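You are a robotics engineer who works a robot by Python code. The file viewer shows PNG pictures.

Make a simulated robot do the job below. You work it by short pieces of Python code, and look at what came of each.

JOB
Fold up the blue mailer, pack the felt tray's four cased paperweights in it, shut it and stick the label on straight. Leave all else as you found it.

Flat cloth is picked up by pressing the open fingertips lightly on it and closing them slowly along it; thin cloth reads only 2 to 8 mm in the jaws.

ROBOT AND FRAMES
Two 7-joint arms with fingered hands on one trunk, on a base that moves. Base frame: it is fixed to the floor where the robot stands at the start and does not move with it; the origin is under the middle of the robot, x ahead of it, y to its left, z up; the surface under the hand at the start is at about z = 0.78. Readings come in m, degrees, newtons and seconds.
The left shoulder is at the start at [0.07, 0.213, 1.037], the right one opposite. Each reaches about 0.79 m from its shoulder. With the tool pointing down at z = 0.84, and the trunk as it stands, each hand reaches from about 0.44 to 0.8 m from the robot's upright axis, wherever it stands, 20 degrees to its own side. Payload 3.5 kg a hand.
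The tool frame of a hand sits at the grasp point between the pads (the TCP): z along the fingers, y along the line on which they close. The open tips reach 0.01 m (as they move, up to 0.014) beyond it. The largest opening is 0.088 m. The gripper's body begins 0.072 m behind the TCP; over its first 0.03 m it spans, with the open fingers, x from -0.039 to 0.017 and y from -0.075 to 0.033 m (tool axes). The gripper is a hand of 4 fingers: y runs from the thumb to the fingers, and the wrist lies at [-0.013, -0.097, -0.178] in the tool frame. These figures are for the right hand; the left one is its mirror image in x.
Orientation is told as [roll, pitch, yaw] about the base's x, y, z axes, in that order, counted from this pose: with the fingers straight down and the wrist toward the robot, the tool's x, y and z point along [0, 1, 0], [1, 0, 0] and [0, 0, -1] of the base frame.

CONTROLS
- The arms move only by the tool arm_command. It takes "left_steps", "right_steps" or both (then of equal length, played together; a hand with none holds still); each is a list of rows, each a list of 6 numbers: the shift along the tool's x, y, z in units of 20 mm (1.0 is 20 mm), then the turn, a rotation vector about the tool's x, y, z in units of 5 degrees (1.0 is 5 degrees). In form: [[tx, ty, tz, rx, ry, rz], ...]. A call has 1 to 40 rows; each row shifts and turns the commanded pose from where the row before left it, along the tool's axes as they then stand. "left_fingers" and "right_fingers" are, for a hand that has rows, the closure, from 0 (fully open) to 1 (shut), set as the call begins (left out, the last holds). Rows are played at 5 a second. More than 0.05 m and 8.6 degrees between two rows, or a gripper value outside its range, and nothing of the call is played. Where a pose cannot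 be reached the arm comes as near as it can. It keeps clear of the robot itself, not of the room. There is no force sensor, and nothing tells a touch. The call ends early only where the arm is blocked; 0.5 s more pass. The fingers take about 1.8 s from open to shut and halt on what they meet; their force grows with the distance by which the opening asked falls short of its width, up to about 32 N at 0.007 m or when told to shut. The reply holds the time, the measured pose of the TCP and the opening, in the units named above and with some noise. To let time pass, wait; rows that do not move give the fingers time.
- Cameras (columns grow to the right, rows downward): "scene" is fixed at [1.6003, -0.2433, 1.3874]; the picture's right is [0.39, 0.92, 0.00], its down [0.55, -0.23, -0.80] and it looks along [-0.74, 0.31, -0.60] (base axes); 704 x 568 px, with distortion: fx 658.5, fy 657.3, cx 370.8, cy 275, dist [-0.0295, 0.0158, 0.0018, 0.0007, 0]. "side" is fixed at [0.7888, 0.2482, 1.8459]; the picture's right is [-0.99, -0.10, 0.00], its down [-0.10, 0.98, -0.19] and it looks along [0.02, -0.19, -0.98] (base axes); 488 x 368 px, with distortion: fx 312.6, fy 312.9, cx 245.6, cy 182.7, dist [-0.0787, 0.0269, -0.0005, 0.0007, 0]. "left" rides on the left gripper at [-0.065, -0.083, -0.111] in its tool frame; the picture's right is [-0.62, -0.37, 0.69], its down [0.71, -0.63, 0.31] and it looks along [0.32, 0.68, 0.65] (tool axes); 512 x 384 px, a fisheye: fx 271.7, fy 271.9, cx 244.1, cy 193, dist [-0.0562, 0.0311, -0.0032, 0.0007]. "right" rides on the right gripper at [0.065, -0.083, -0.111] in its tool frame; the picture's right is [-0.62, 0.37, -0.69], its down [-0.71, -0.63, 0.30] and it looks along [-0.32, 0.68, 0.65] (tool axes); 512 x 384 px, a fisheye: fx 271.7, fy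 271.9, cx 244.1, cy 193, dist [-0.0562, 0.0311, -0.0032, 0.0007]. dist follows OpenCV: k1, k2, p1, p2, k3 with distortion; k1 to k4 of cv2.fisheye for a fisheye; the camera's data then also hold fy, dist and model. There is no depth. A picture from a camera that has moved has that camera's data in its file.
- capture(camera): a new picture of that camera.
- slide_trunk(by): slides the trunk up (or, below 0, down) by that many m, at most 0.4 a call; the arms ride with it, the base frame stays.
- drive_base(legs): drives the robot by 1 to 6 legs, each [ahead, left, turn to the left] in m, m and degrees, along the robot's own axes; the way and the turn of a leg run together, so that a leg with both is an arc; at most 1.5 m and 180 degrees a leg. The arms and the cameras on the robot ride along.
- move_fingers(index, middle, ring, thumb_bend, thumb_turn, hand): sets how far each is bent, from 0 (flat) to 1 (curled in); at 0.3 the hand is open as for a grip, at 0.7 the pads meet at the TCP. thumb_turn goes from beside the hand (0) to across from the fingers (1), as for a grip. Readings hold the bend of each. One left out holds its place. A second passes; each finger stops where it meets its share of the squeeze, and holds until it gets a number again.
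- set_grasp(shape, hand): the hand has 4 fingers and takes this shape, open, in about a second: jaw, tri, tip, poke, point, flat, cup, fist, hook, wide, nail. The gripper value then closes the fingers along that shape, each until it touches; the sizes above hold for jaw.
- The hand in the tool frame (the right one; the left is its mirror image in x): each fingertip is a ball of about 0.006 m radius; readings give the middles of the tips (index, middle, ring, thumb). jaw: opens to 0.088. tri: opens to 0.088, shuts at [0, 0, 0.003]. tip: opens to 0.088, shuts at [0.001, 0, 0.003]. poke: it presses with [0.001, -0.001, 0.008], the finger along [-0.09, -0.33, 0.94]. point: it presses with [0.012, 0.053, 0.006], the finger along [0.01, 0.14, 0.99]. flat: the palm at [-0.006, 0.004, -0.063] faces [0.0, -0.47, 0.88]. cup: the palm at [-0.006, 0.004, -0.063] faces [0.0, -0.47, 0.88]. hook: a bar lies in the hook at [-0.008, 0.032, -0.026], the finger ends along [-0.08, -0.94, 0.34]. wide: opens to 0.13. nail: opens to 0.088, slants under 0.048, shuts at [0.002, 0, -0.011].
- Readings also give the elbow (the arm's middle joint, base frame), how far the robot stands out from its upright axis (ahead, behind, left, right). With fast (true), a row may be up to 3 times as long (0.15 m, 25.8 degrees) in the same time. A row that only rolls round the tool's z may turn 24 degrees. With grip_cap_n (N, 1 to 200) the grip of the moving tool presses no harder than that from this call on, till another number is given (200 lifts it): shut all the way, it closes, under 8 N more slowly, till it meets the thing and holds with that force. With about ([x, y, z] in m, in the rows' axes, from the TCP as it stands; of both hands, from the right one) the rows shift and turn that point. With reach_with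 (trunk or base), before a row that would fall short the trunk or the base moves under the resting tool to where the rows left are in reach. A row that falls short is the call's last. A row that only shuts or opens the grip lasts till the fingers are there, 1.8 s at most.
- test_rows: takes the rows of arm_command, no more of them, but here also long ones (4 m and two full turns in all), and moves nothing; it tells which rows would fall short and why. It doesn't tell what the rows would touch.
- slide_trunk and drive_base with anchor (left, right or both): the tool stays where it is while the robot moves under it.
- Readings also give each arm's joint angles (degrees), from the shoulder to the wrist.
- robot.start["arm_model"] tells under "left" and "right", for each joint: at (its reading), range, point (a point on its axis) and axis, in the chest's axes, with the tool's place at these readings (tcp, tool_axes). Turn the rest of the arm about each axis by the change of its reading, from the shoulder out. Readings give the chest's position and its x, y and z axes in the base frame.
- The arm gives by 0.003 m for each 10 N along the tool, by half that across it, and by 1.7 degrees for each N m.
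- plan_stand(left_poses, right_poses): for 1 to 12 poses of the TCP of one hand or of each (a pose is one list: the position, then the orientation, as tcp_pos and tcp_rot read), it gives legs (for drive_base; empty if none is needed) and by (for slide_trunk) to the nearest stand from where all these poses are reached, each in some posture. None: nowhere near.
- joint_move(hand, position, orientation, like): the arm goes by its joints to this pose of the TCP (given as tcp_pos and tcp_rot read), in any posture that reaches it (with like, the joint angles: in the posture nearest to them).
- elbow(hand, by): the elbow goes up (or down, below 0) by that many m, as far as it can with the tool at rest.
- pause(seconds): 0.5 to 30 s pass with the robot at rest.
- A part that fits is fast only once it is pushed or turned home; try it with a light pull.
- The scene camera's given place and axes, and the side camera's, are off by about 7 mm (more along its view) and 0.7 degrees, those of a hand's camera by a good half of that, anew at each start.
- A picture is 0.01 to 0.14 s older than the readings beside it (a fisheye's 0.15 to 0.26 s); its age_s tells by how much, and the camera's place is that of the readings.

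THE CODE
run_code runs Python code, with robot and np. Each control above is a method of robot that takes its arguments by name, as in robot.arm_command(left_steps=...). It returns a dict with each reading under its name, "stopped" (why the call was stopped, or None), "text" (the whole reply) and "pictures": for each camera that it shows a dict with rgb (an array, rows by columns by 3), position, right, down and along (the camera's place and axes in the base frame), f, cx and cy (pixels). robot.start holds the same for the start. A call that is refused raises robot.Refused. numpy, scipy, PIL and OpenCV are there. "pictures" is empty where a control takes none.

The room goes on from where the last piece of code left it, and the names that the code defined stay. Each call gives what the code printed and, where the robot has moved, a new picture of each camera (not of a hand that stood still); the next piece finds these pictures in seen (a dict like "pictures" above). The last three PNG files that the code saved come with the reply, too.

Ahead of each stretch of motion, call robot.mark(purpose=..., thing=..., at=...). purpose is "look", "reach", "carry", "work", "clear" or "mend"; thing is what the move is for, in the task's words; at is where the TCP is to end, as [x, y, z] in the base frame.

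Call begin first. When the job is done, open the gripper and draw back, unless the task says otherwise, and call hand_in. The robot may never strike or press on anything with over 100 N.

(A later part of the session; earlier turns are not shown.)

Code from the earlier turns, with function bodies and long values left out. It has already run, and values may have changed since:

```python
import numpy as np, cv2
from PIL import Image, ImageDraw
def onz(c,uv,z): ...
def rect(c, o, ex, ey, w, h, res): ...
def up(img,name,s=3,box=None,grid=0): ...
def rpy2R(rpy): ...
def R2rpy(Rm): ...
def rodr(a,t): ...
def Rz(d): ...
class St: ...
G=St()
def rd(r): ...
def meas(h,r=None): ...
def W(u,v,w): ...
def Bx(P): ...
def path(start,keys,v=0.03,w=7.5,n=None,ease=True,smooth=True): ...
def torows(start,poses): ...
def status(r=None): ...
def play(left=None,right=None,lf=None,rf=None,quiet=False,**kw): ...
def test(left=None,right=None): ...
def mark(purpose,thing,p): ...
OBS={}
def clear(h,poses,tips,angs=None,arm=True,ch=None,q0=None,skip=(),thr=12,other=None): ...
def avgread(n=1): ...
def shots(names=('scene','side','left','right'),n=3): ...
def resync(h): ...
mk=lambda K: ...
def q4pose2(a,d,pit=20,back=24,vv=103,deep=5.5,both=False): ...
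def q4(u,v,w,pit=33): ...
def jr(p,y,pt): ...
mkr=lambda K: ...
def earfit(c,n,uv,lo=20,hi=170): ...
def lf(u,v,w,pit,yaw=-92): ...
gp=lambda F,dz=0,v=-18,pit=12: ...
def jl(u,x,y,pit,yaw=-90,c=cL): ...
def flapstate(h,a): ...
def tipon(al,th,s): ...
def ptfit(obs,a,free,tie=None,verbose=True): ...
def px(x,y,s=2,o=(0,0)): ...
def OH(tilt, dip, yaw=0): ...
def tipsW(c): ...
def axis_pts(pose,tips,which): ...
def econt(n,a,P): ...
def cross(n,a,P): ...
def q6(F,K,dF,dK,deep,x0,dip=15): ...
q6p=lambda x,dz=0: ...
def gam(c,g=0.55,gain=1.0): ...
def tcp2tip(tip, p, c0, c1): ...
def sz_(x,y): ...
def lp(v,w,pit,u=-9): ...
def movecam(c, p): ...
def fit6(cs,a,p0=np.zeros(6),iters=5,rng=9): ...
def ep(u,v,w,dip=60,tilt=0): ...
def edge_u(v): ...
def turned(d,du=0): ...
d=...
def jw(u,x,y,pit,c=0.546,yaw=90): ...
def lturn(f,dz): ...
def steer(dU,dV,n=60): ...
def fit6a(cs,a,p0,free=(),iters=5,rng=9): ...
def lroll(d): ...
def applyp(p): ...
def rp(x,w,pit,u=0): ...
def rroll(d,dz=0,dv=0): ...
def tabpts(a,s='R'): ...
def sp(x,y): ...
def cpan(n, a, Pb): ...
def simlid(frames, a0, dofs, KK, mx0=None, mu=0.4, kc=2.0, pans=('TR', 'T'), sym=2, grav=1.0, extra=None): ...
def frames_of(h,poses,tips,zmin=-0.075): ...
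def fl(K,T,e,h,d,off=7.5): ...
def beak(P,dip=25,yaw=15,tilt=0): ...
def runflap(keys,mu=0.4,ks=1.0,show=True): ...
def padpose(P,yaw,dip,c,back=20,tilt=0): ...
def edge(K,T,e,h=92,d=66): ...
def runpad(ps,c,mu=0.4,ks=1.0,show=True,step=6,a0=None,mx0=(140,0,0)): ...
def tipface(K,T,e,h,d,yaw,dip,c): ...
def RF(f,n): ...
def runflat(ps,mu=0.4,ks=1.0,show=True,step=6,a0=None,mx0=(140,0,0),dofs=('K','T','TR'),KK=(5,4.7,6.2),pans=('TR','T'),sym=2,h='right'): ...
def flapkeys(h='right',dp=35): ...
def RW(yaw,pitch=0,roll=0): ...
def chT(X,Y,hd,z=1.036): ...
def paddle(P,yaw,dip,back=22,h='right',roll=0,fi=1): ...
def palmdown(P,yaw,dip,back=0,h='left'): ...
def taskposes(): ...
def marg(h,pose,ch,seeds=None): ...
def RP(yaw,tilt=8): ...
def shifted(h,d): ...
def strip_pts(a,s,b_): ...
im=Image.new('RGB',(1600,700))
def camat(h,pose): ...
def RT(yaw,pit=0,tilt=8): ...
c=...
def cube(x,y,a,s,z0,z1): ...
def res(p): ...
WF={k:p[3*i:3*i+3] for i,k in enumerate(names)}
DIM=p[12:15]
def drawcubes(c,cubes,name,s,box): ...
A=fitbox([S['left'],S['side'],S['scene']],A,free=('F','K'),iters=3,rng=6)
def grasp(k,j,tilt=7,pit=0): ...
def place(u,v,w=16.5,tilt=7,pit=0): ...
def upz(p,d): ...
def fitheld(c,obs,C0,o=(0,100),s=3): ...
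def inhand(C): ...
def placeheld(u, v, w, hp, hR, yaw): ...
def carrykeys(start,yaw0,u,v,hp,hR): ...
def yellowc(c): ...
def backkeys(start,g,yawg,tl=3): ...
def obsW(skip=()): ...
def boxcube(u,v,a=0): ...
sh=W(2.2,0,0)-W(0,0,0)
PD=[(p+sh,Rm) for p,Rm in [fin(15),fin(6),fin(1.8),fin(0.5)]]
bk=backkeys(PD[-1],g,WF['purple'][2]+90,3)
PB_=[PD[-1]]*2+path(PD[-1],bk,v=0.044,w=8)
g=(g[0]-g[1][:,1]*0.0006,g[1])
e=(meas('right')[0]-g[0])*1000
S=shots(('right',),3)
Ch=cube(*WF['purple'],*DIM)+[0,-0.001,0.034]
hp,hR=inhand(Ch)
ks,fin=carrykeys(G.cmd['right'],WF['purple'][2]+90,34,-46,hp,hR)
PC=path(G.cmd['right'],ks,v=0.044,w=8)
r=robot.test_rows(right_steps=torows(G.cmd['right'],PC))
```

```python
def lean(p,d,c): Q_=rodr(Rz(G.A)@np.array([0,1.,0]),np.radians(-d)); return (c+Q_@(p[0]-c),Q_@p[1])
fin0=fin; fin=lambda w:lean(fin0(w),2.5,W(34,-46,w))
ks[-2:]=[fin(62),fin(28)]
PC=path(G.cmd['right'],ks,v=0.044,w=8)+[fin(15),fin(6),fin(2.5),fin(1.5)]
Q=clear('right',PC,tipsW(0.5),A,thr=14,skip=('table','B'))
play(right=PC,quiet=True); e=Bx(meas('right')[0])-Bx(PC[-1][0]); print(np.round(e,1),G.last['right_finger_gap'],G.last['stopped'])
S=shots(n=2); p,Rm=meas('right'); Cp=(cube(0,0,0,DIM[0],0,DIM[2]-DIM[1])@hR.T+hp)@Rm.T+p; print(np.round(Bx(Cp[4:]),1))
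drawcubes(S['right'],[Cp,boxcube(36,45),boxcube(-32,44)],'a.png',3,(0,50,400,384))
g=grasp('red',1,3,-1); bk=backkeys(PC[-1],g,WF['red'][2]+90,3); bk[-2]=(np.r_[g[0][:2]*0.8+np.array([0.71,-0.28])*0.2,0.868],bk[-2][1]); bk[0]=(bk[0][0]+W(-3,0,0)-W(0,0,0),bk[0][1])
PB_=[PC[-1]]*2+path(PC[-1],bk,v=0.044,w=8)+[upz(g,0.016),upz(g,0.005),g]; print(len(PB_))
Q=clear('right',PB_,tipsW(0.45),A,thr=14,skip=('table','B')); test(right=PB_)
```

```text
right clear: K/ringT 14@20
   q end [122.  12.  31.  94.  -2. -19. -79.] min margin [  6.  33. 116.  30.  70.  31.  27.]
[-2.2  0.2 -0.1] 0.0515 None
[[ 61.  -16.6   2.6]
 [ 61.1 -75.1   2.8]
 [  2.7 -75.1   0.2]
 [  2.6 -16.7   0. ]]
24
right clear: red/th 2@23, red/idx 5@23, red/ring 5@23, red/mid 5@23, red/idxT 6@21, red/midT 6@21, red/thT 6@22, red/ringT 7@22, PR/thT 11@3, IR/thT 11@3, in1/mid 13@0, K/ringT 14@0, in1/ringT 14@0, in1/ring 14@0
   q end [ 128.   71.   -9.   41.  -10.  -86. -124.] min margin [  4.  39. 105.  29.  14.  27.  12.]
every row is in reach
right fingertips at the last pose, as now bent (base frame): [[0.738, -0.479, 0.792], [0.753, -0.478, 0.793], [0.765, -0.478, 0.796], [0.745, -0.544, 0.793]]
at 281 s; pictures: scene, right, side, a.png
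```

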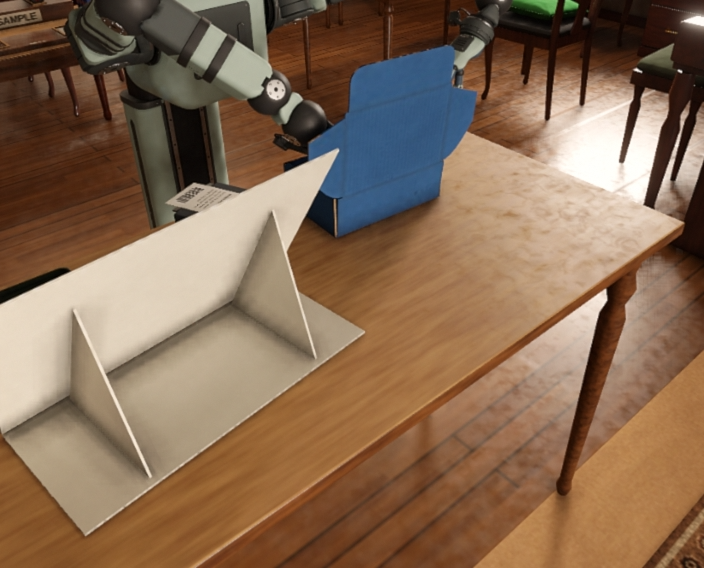

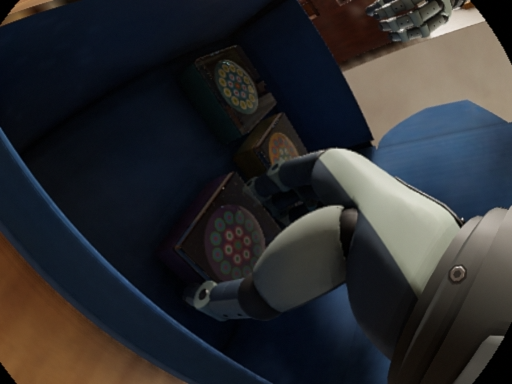

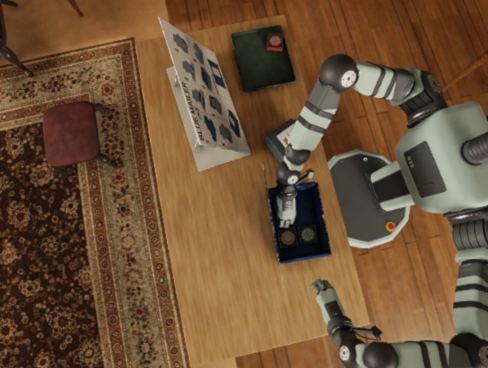

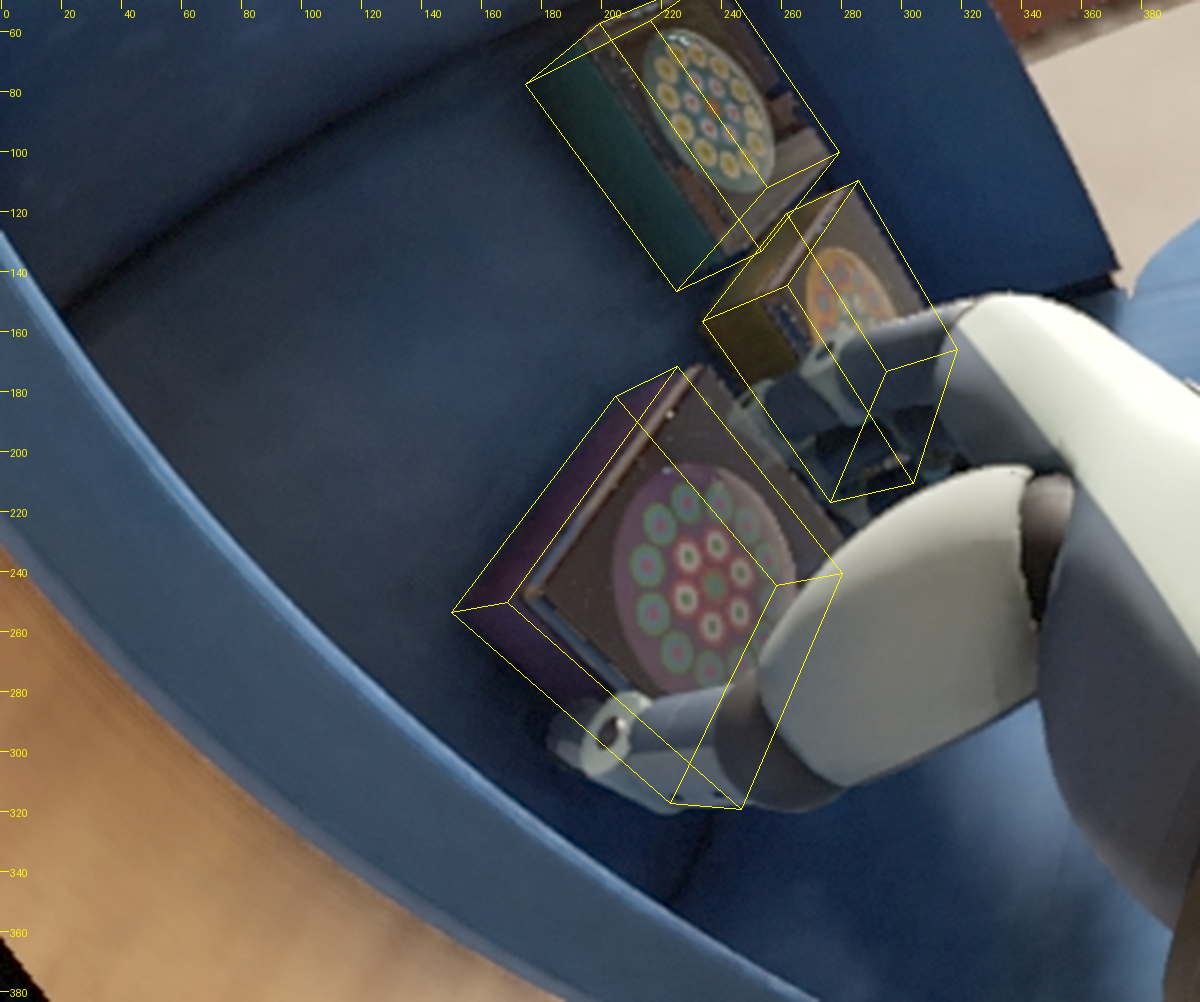

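```python
sh=shots(n=2)
status()
print(len(PB_), [np.round(Bx(p[0]),0).tolist() for p in PB_])
print(np.round(g[0],4), R2rpy(g[1]))
up(sh['side']['rgb'],'a.png',2)
up(gam(sh['right'])['rgb'] if isinstance(gam(sh['right']),dict) else gam(sh['right']),'b.png',2)
up(sh['scene']['rgb'],'c.png',1.5)
```

```text
left B [-25.  214.3 137.6] err mm [-0.5  0.5  2.6] deg 0.2 jaw gap 0.0439 bend [0.5, 0.5, 0.5, 0.5, 1.0] q [116.4, 52.7, 72.4, 80.9, 68.5, -50.2, -137.8]
    tips B [[-25.1, 185.2, 137.1], [-11.2, 188.7, 136.4], [2.3, 190.7, 140.3], [-29.8, 242.2, 132.8]]
right B [ 31.2 -45.8  13.6] err mm [-2.2  0.2 -0.1] deg 0.2 wide gap 0.0515 bend [0.47, 0.47, 0.47, 0.47, 1.0] q [119.5, 16.1, 37.7, 95.6, 6.0, -18.4, -83.3]
    tips B [[26.7, -15.2, 9.3], [41.7, -14.9, 11.2], [53.7, -15.1, 14.8], [31.1, -80.3, 11.1]]
t 280.8 stopped None chest [0.1824, -0.0529, 1.0379]
24 [[33.0, -46.0, 14.0], [33.0, -46.0, 14.0], [30.0, -46.0, 52.0], [21.0, -56.0, 93.0], [11.0, -79.0, 108.0], [-2.0, -120.0, 115.0], [-13.0, -161.0, 119.0], [-18.0, -201.0, 121.0], [-19.0, -243.0, 122.0], [-17.0, -287.0, 124.0], [-15.0, -332.0, 124.0], [-14.0, -378.0, 125.0], [-17.0, -424.0, 125.0], [-22.0, -471.0, 122.0], [-28.0, -518.0, 116.0], [-34.0, -561.0, 108.0], [-38.0, -600.0, 99.0], [-42.0, -631.0, 90.0], [-45.0, -655.0, 76.0], [-47.0, -672.0, 59.0], [-48.0, -683.0, 46.0], [-48.0, -683.0, 32.0], [-48.0, -683.0, 21.0], [-48.0, -683.0, 16.0]]
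[ 0.7443 -0.5091  0.796 ] [-3.          1.         91.93025471]
at 281 s; pictures: a.png, b.png, c.png
```

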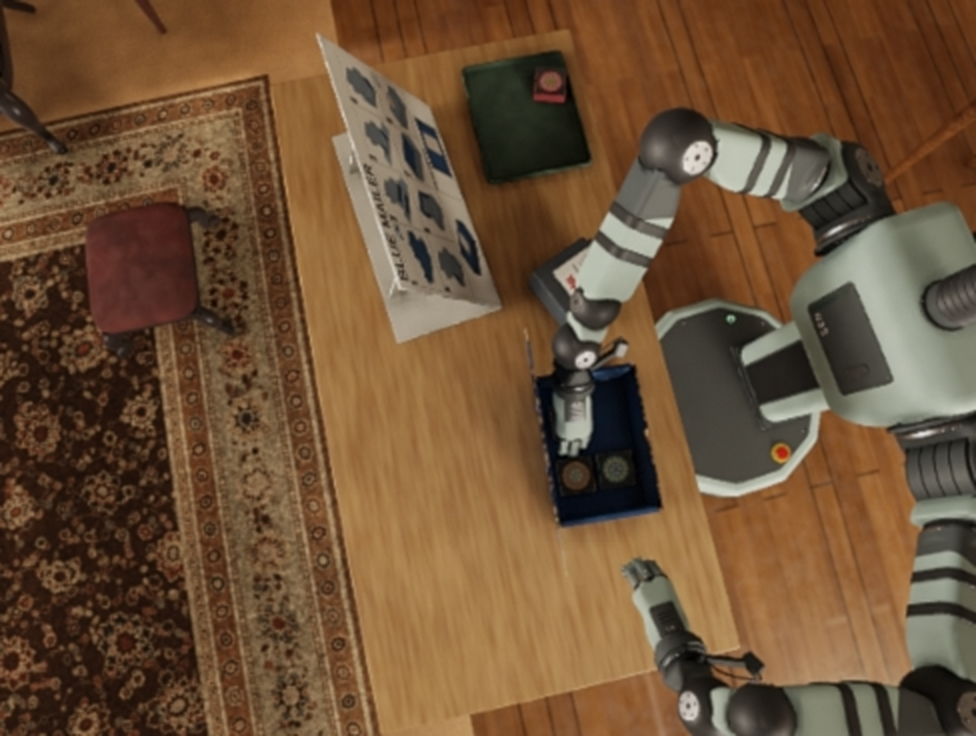

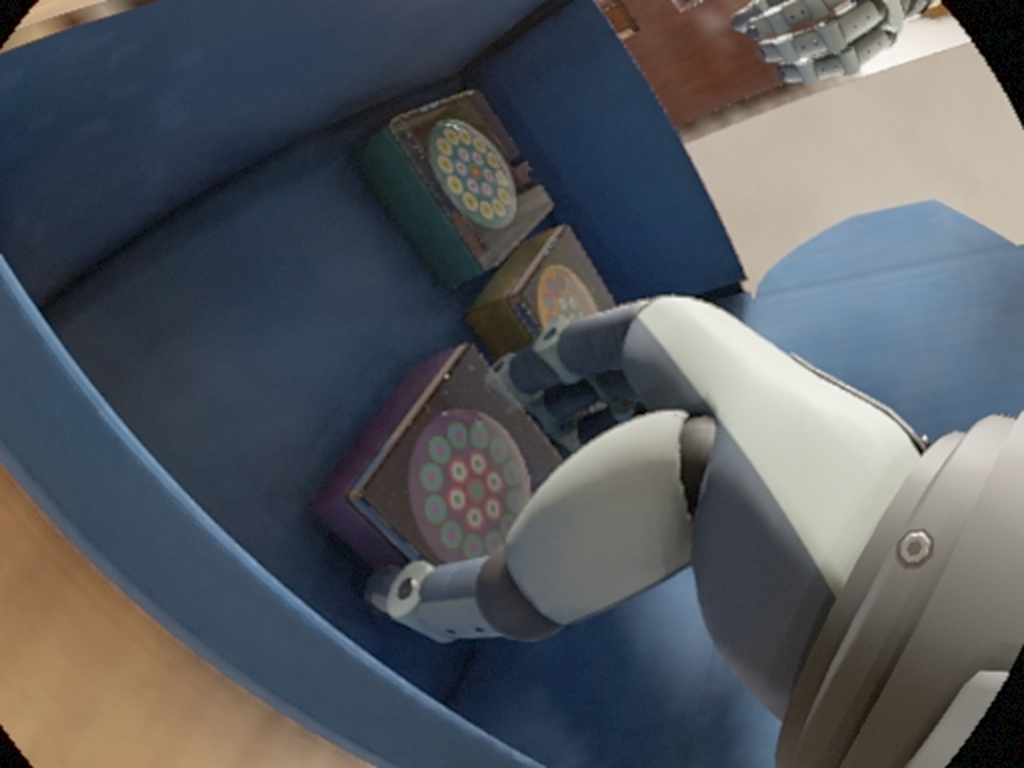

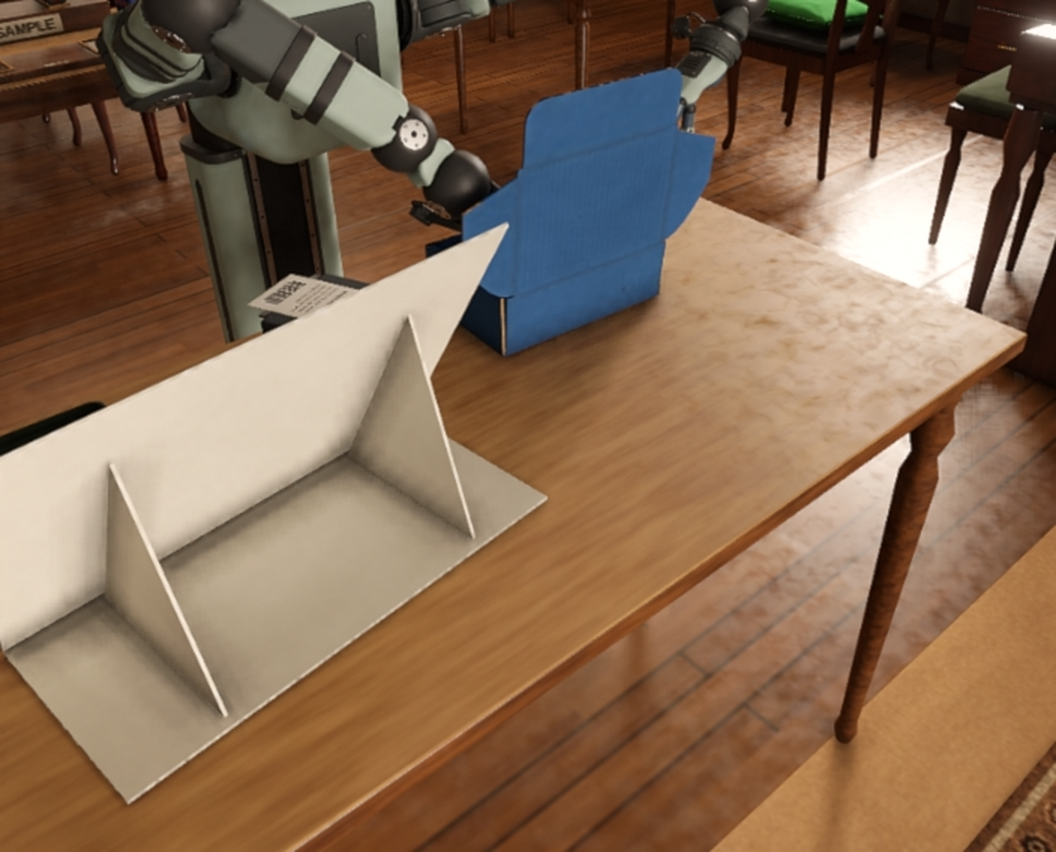

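```python
mark('reach','red cased paperweight',g)
play(right=PB_[:21], rf=0.44)
sh=shots(n=2)
Cr=cube(*WF['red'],*DIM)
drawcubes(sh['right'],[Cr],'b.png',2,None)
up(sh['side']['rgb'],'a.png',5,(240,160,360,280))
```

```text
left B [-24.3 212.  138. ] err mm [ 0.3 -1.9  3. ] deg 0.2 jaw gap 0.0439 bend [0.5, 0.5, 0.5, 0.5, 1.0] q [116.2, 52.6, 72.3, 80.7, 68.4, -50.3, -138.0]
    tips B [[-24.4, 182.9, 137.5], [-10.5, 186.4, 136.7], [3.0, 188.3, 140.7], [-29.1, 239.8, 133.3]]
right B [ -48.6 -683.    45.4] err mm [-0.8 -0.1 -0.6] deg 0.2 wide gap 0.0727 bend [0.37, 0.37, 0.37, 0.37, 0.98] q [133.2, 67.0, -9.0, 40.7, 23.9, -88.8, -151.6]
    tips B [[-44.3, -640.5, 41.0], [-30.1, -644.7, 42.0], [-17.2, -646.1, 45.9], [-57.8, -725.4, 43.0]]
t 286.6 stopped None chest [0.1828, -0.053, 1.0371]
Traceback (most recent call last):
  File "code207", line 5, in <module>
    drawcubes(sh['right'],[Cr],'b.png',2,None)
    ~~~~~~~~~^^^^^^^^^^^^^^^^^^^^^^^^^^^^^^^^^
  File "code184", line 23, in drawcubes
    q=[tuple(x) for x in (proj(c,C)-box[:2]+.5)*s]
                                    ~~~^^^^
TypeError: 'NoneType' object is not subscriptable
at 287 s; pictures: scene, right, side
```

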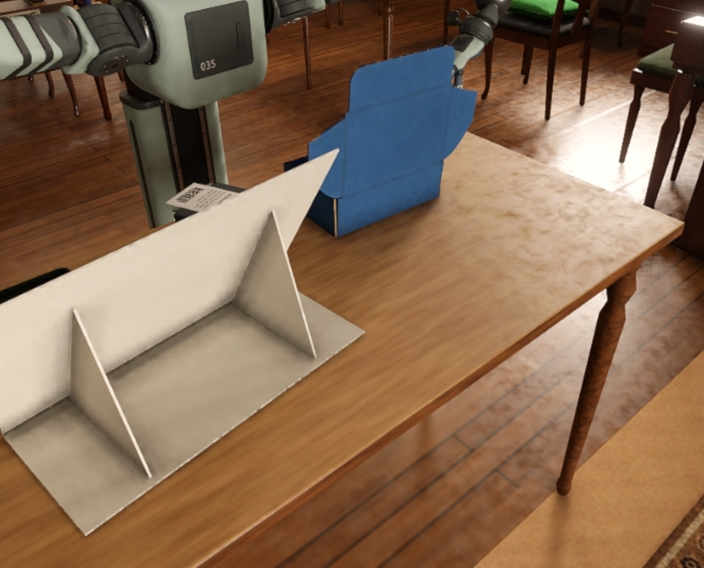

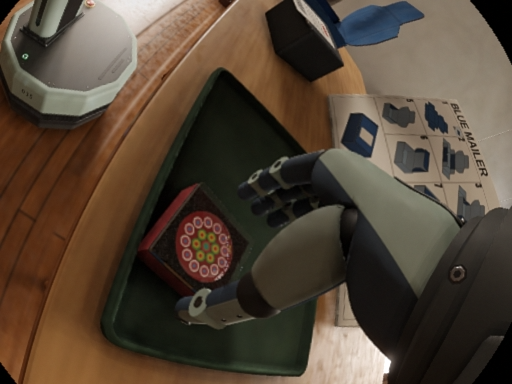

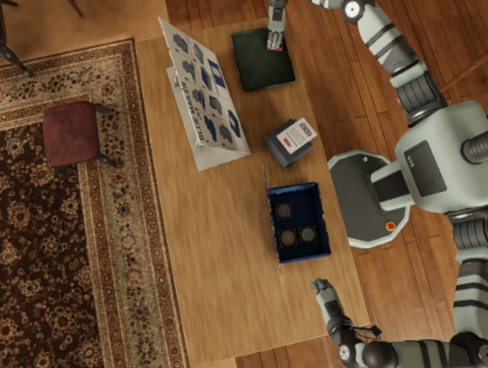

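```python
drawcubes(sh['right'],[Cr],'b.png',4,np.array([110,150,310,350]))
# box interior rectified at top of cases
c=sh['side']
im=rect(c,W(110,150,28),-Rz(G.A)[:,1],-Rz(G.A)[:,0],0.3,0.22,0.0003)
im=(255*(im/255.)**0.55).astype(np.uint8)
I=Image.fromarray(im); d=ImageDraw.Draw(I)
for u,v in [(36,45),(-32,44),(33,-46),(-33,-46)]:
    x=(150-v)/0.3; y=(110-u)/0.3; s=29/0.3; d.rectangle([x-s,y-s,x+s,y+s],outline='yellow')
I.save('a.png')
```

```text
Traceback (most recent call last):
  File "code208", line 1, in <module>
    drawcubes(sh['right'],[Cr],'b.png',4,np.array([110,150,310,350]))
    ~~~~~~~~~^^^^^^^^^^^^^^^^^^^^^^^^^^^^^^^^^^^^^^^^^^^^^^^^^^^^^^^^
  File "code184", line 21, in drawcubes
    im=overlay(gam(c,0.6,1.2),None,None,s=s,box=box); d=ImageDraw.Draw(im)
ValueError: The truth value of an array with more than one element is ambiguous. Use a.any() or a.all()
at 287 s; pictures: none, as the robot has not moved
```

```python
drawcubes(sh['right'],[Cr],'b.png',4,(110,150,310,350))
c=sh['side']
im=rect(c,W(110,150,28),-Rz(G.A)[:,1],-Rz(G.A)[:,0],0.3,0.22,0.0003)
im=(255*(im/255.)**0.55).astype(np.uint8)
I=Image.fromarray(im); d=ImageDraw.Draw(I)
for u,v in [(36,45),(-32,44),(33,-46),(-33,-46)]:
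    x=(150-v)/0.3; y=(110-u)/0.3; s=29/0.3; d.rectangle([x-s,y-s,x+s,y+s],outline='yellow')
I.save('a.png')
```

```text
at 287 s; pictures: b.png, a.png
```

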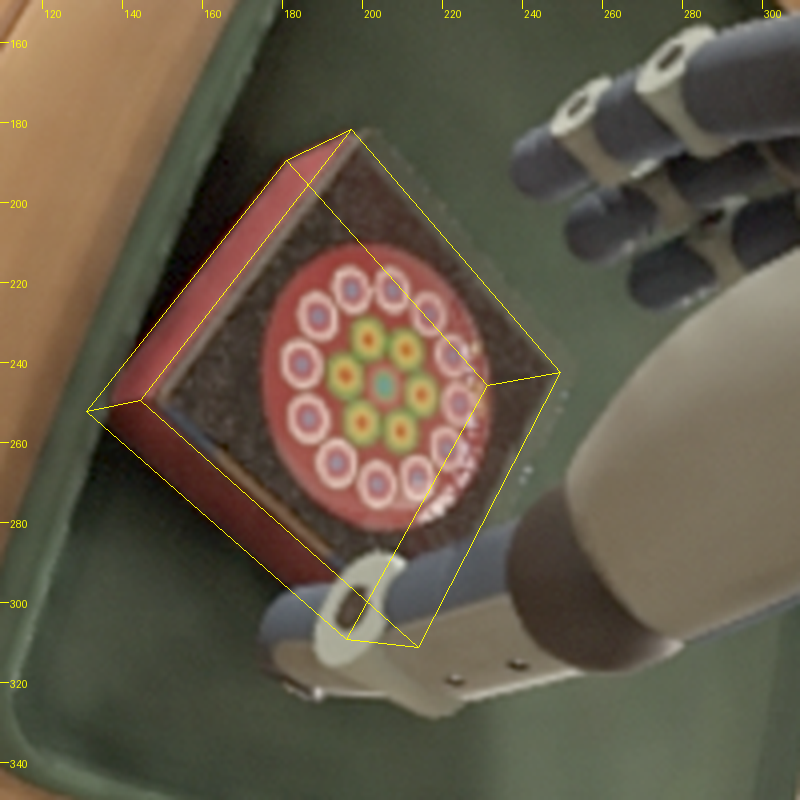

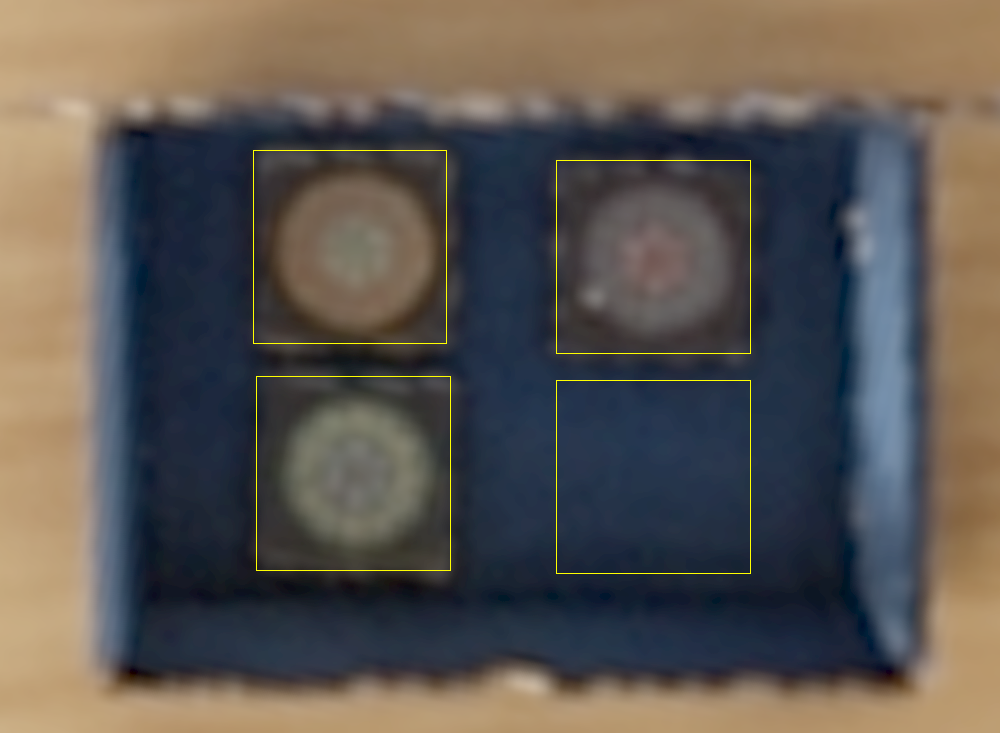

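```python
print(DIM)
c=sh['right']
top=np.array([(201,181.3),(148.3,249.3),(253.8,242.2)])
Pt=onz(c,top,DIM[2]); print(np.round(Pt,4), np.linalg.norm(Pt[0]-Pt[1]),np.linalg.norm(Pt[0]-Pt[2]))
ctr=(Pt[1]+Pt[2])/2; print(ctr, WF['red'], ctr[:2]-WF['red'][:2])
print(onz(c,[(135.5,251.5),(184.5,188.5)],DIM[1]), Cr)
p,Rm=meas('right'); print(np.array(G.last['right_fingertips'])@Rm.T+p)
```

```text
[0.0584725  0.78389869 0.80286979]
[[ 0.7157 -0.4781  0.8029]
 [ 0.7175 -0.5375  0.8029]
 [ 0.7757 -0.4755  0.8029]] 0.0594232831579829 0.060082444573635346
[ 0.74661902 -0.5064761   0.80286979] [ 0.74427491 -0.50908275  1.93025471] [0.00234411 0.00260665]
[[ 0.71774844 -0.53684608  0.78389869]
 [ 0.71530046 -0.47785392  0.78389869]] [[ 0.77250981 -0.47887832  0.80286979]
 [ 0.77447934 -0.53731765  0.80286979]
 [ 0.71604001 -0.53928717  0.80286979]
 [ 0.71407049 -0.48084785  0.80286979]
 [ 0.77250981 -0.47887832  0.78389869]
 [ 0.77447934 -0.53731765  0.78389869]
 [ 0.71604001 -0.53928717  0.78389869]
 [ 0.71407049 -0.48084785  0.78389869]]
[[ 0.7369189  -0.46716089  0.82102548]
 [ 0.75181163 -0.46762729  0.82204483]
 [ 0.764561   -0.46572689  0.82592324]
 [ 0.74537418 -0.55269842  0.82302006]]
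at 287 s; pictures: none, as the robot has not moved
```

```python
WF['red']=(0.7460,-0.5072,WF['red'][2]) if isinstance(WF['red'],tuple) else np.array([0.7460,-0.5072,WF['red'][2]])
g=grasp('red',1,3,-1)
mark('reach','red cased paperweight',g)
play(right=[upz(g,.017),upz(g,.006),g],quiet=True)
mark('carry','red cased paperweight',W(-33,-46,15))
play(right=[g]*4+[upz(g,.006),upz(g,.018),upz(g,.035)],rf=1.0,grip_cap_n=14)
sh=shots(('right',),n=2)
Ch=cube(*WF['red'],*DIM)+[0,0,0.035]
drawcubes(sh['right'],[Ch],'b.png',4,(110,110,330,330))
```

```text
left B [-24.1 211.8 138.1] err mm [ 0.4 -2.   3.1] deg 0.2 jaw gap 0.0439 bend [0.5, 0.5, 0.5, 0.5, 1.0] q [116.2, 52.6, 72.3, 80.6, 68.4, -50.3, -137.9]
    tips B [[-24.2, 182.7, 137.6], [-10.3, 186.2, 136.8], [3.2, 188.1, 140.8], [-28.9, 239.7, 133.4]]
right B [ -44.7 -683.1   51.2] err mm [ 0.9 -1.6  0.2] deg 0.3 wide gap 0.0533 bend [0.47, 0.46, 0.47, 0.45, 0.99] q [134.1, 66.6, -9.8, 40.6, 22.6, -89.1, -150.0]
    tips B [[-42.2, -652.5, 47.7], [-28.6, -654.6, 48.0], [-15.0, -657.5, 51.7], [-53.7, -716.5, 48.9]]
t 290.1 stopped None chest [0.183, -0.0531, 1.0371]
at 290 s; pictures: scene, right, side, b.png
```

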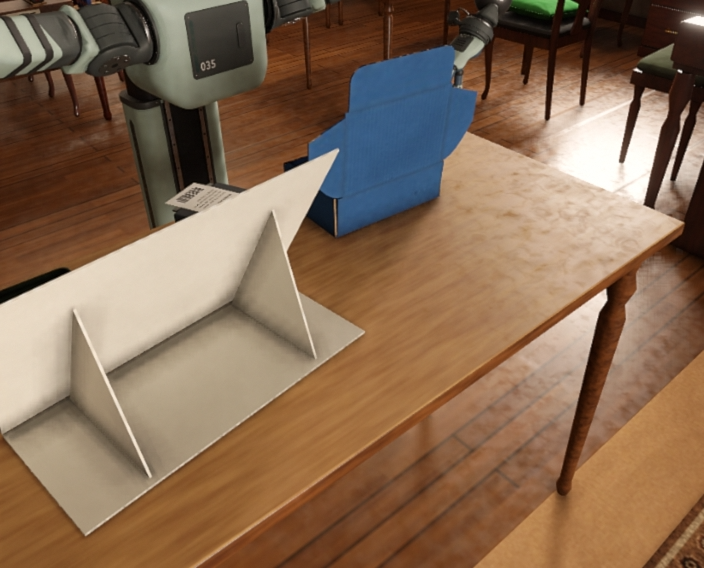

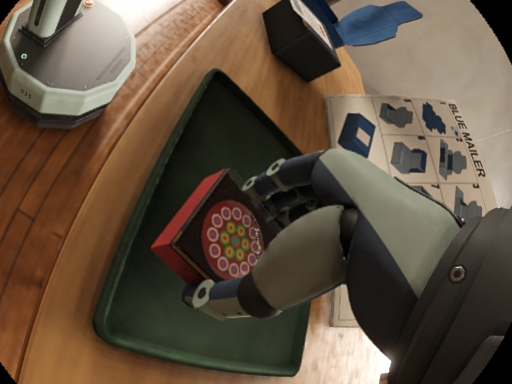

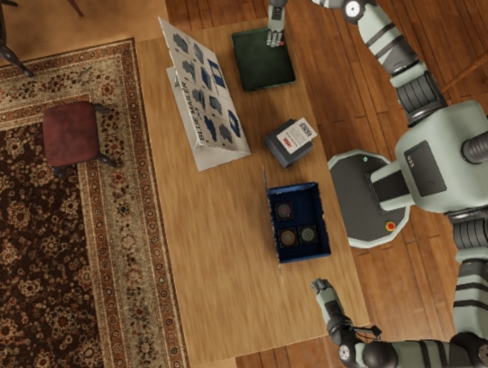

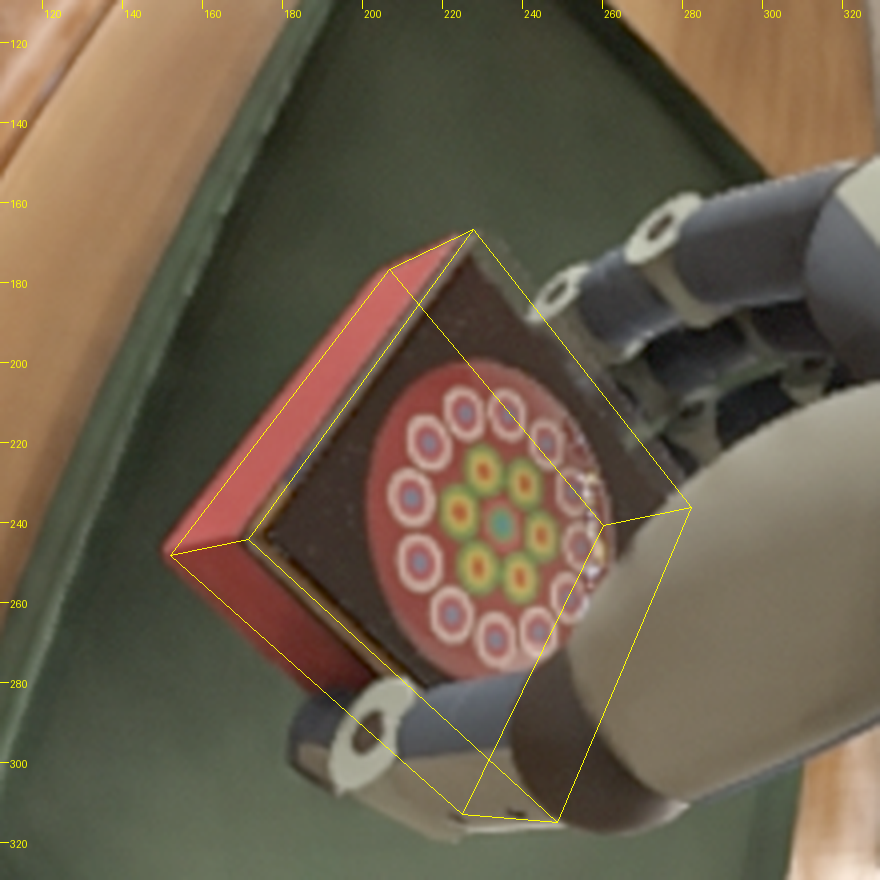

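```python
Ch=Ch+np.array([-0.001,0,0])
hp,hR=inhand(Ch)
print(OBS.keys())
OBS.pop('red',None)
ks,fin=carrykeys(G.cmd['right'],WF['red'][2]+90,-33,-46,hp,hR)
PC=path(G.cmd['right'],ks,v=0.044,w=8)
print([np.round(Bx(p[0]),0).tolist() for p in PC])
print([np.round(Bx(fin(z)[0]),1) for z in (15,6,2,1)])
Q=clear('right',PC+[fin(15),fin(6),fin(1)],tipsW(0.6),A)
Q=clear('right',[fin(1),fin(20),fin(50),fin(90)],tipsW(0.45),A)
test(right=PC+[fin(15),fin(6),fin(1)])
```

```text
dict_keys(['card', 'disp', 'label', 'table', 'red', 'in1', 'in2'])
[[-42.0, -659.0, 86.0], [-39.0, -632.0, 106.0], [-34.0, -599.0, 115.0], [-30.0, -562.0, 122.0], [-25.0, -522.0, 128.0], [-21.0, -479.0, 132.0], [-17.0, -435.0, 134.0], [-15.0, -392.0, 135.0], [-16.0, -349.0, 135.0], [-20.0, -304.0, 134.0], [-26.0, -258.0, 133.0], [-31.0, -213.0, 132.0], [-33.0, -169.0, 131.0], [-32.0, -124.0, 129.0], [-28.0, -82.0, 124.0], [-29.0, -59.0, 111.0], [-31.0, -48.0, 79.0], [-31.0, -47.0, 56.0], [-31.0, -47.0, 40.0]]
[array([-30.7, -47.4,  27.3]), array([-30.7, -47.4,  18.3]), array([-30.7, -47.4,  14.3]), array([-30.7, -47.4,  13.3])]
right clear: B/midT 1@21, B/idxT 1@21, B/thT 1@21, table/midT 4@21, table/idxT 4@21, table/thT 4@21, B/ringT 4@21, table/ringT 7@21, B/idx 8@21, B/mid 8@21, B/th 9@21, table/idx 11@21, table/mid 11@21, B/ring 12@21
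   q end [110.  28.  60. 108.  29.  -9. -89.] min margin [ 3. 51. 82. 27. 19. 29. 17.]
right clear: B/midT 1@0, B/idxT 1@0, B/thT 2@0, table/midT 4@0, table/idxT 4@0, B/ringT 5@0, table/thT 5@0, table/ringT 8@0, B/idx 8@0, B/mid 8@0, B/th 10@0, table/idx 11@0, table/mid 11@0
   q end [127.  27.  56. 109.  25. -20. -79.] min margin [43. 47. 91. 35. 59. 95. 87.]
every row is in reach
right fingertips at the last pose, as now bent (base frame): [[0.585, 0.138, 0.788], [0.599, 0.142, 0.789], [0.612, 0.146, 0.793], [0.606, 0.076, 0.789]]
at 290 s; pictures: scene, side
```

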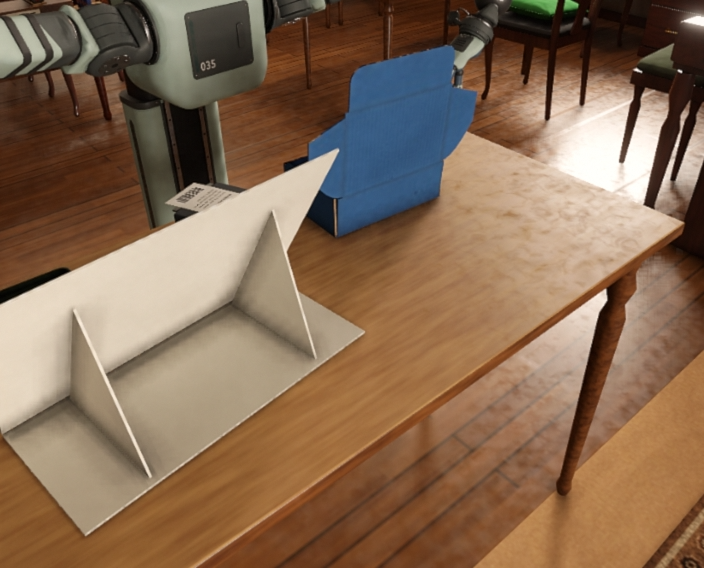

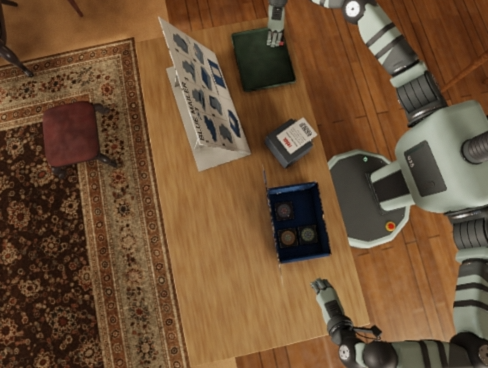

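```python
mark('carry','red cased paperweight',fin(1))
play(right=PC)
sh=shots(('right','side'),n=2)
p,Rm=meas('right')
Cn=(Ch-G.log[-2]['right_tcp_pos'])@rpy2R(G.log[-2]['right_tcp_rot'])@Rm.T+p
print(np.round(Bx(Cn),1))
drawcubes(sh['right'],[Cn,boxcube(33,-46),boxcube(-32,44),boxcube(36,45)],'b.png',3,(100,40,400,340))
```

```text
left B [-24.7 215.1 136.8] err mm [-0.2  1.2  1.8] deg 0.2 jaw gap 0.0439 bend [0.5, 0.5, 0.5, 0.5, 1.0] q [116.3, 52.7, 72.4, 80.9, 68.4, -50.2, -137.8]
    tips B [[-24.8, 186.0, 136.3], [-10.9, 189.5, 135.6], [2.6, 191.4, 139.5], [-29.5, 242.9, 132.0]]
right B [-34.3 -50.1  39.6] err mm [-3.6 -2.7 -0.7] deg 0.3 wide gap 0.0529 bend [0.47, 0.47, 0.47, 0.45, 1.0] q [118.7, 26.7, 53.5, 110.4, 23.3, -11.8, -84.3]
    tips B [[-38.8, -19.7, 36.1], [-23.9, -18.7, 37.6], [-11.2, -18.5, 40.0], [-34.1, -84.0, 37.0]]
t 294.9 stopped None chest [0.1833, -0.0534, 1.0376]
[[ -7.6 -19.3  46.2]
 [ -7.1 -77.8  46.3]
 [-65.6 -78.2  46.3]
 [-66.  -19.7  46.2]
 [ -7.6 -19.3  27.2]
 [ -7.1 -77.8  27.3]
 [-65.6 -78.2  27.3]
 [-66.  -19.7  27.2]]
at 295 s; pictures: scene, right, side, b.png
```

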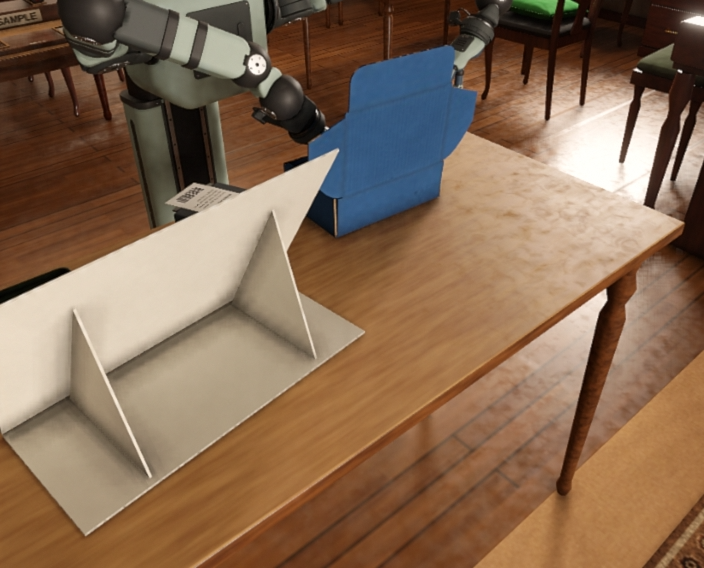

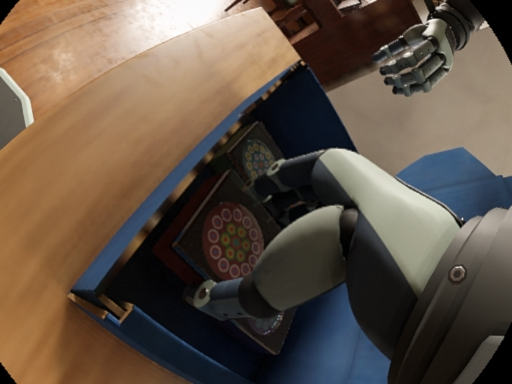

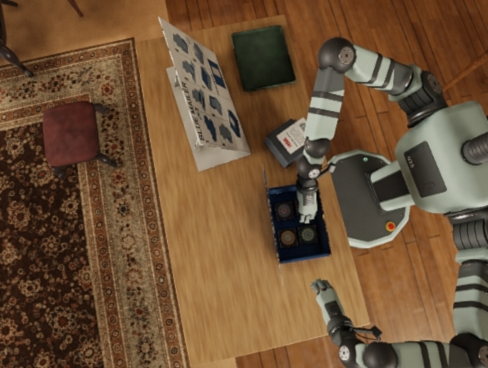

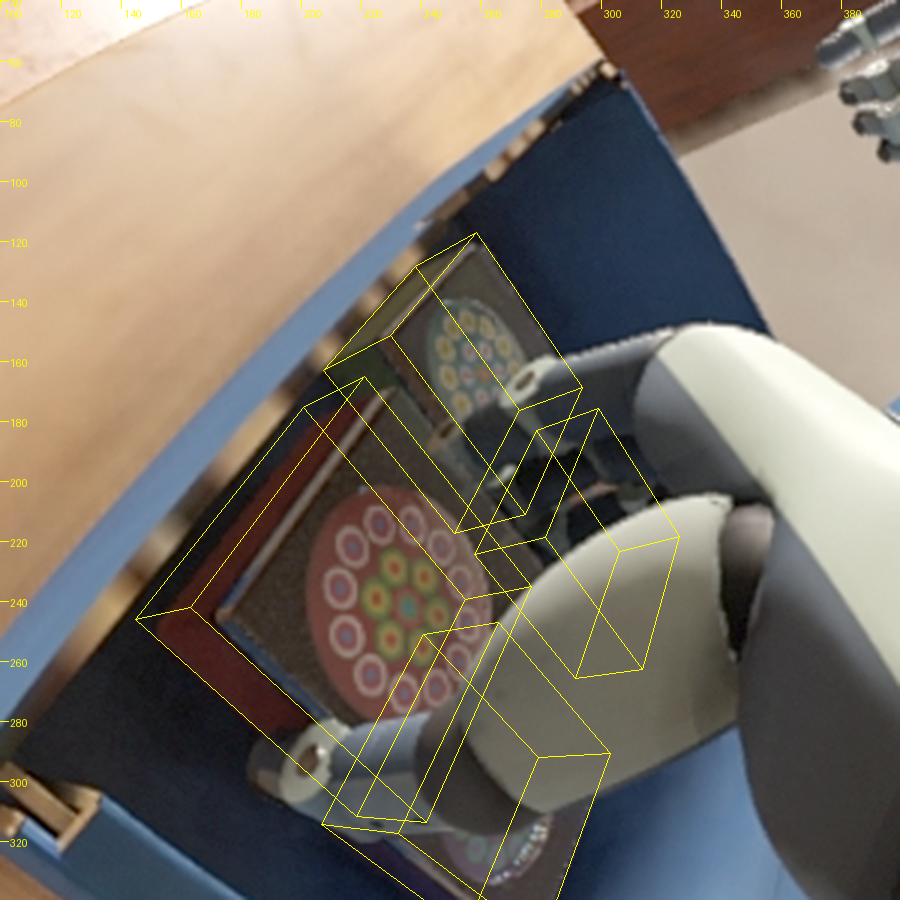

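```python
import inspect
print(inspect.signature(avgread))
r=rd(robot.capture(camera='right')); print([k for k in r.keys()][:8]); status()
sh=shots(('right',),n=4); c=sh['right']
drawcubes(c,[],'b.png',5,(135,155,315,365))
print(np.round(Bx(onz(c,[(229,169),(172,244)],0.780+0.0462)),1), np.round(Bx(onz(c,[(152,248)],0.780+0.0272)),1))
```

```text
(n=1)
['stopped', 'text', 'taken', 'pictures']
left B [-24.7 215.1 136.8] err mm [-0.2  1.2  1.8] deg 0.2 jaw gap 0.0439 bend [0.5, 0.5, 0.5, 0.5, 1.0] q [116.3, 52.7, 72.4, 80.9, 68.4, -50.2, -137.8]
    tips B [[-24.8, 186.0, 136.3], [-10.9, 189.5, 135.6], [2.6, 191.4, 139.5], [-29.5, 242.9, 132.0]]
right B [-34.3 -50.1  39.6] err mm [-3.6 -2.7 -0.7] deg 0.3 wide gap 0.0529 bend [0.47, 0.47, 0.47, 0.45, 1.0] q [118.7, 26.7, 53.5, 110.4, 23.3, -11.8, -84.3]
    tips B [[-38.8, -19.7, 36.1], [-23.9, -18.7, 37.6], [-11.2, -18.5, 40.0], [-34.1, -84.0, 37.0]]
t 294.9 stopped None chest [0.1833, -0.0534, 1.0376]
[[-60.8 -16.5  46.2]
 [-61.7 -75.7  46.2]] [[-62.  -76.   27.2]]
at 295 s; pictures: b.png
```

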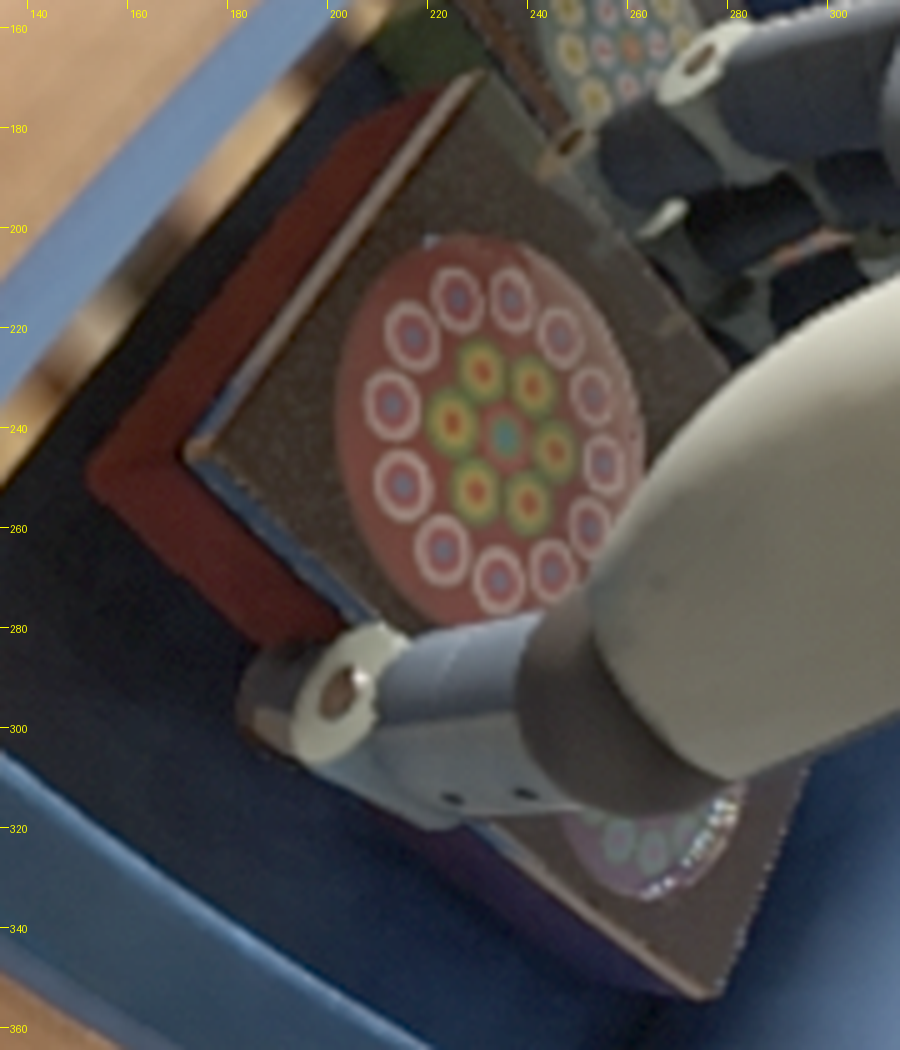

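```python
print(np.round(Bx(onz(c,[(278,354)],0.780+0.022)),1))
play(right=[fin(15),fin(6),fin(2),fin(0.5)])
sh=shots(('right',),n=2); c=sh['right']
drawcubes(c,[boxcube(-32.5,-46),boxcube(33,-46)],'b.png',4,(115,135,335,365))
```

```text
[[ 68.  -74.1  22. ]]
left B [-25.2 215.  137.1] err mm [-0.6  1.1  2.1] deg 0.2 jaw gap 0.0439 bend [0.5, 0.5, 0.5, 0.5, 1.0] q [116.3, 52.7, 72.4, 80.9, 68.4, -50.2, -137.8]
    tips B [[-25.2, 185.9, 136.6], [-11.3, 189.4, 135.9], [2.1, 191.3, 139.8], [-30.0, 242.9, 132.3]]
right B [-32.8 -47.9  14.4] err mm [-2.1 -0.5  1.6] deg 0.5 wide gap 0.0529 bend [0.47, 0.47, 0.47, 0.45, 1.0] q [115.3, 25.7, 51.8, 109.3, 21.2, -9.3, -86.3]
    tips B [[-37.4, -17.5, 10.9], [-22.5, -16.5, 12.4], [-9.8, -16.2, 14.8], [-32.5, -81.8, 11.8]]
t 296.0 stopped None chest [0.1828, -0.0536, 1.0377]
at 296 s; pictures: scene, right, side, b.png
```

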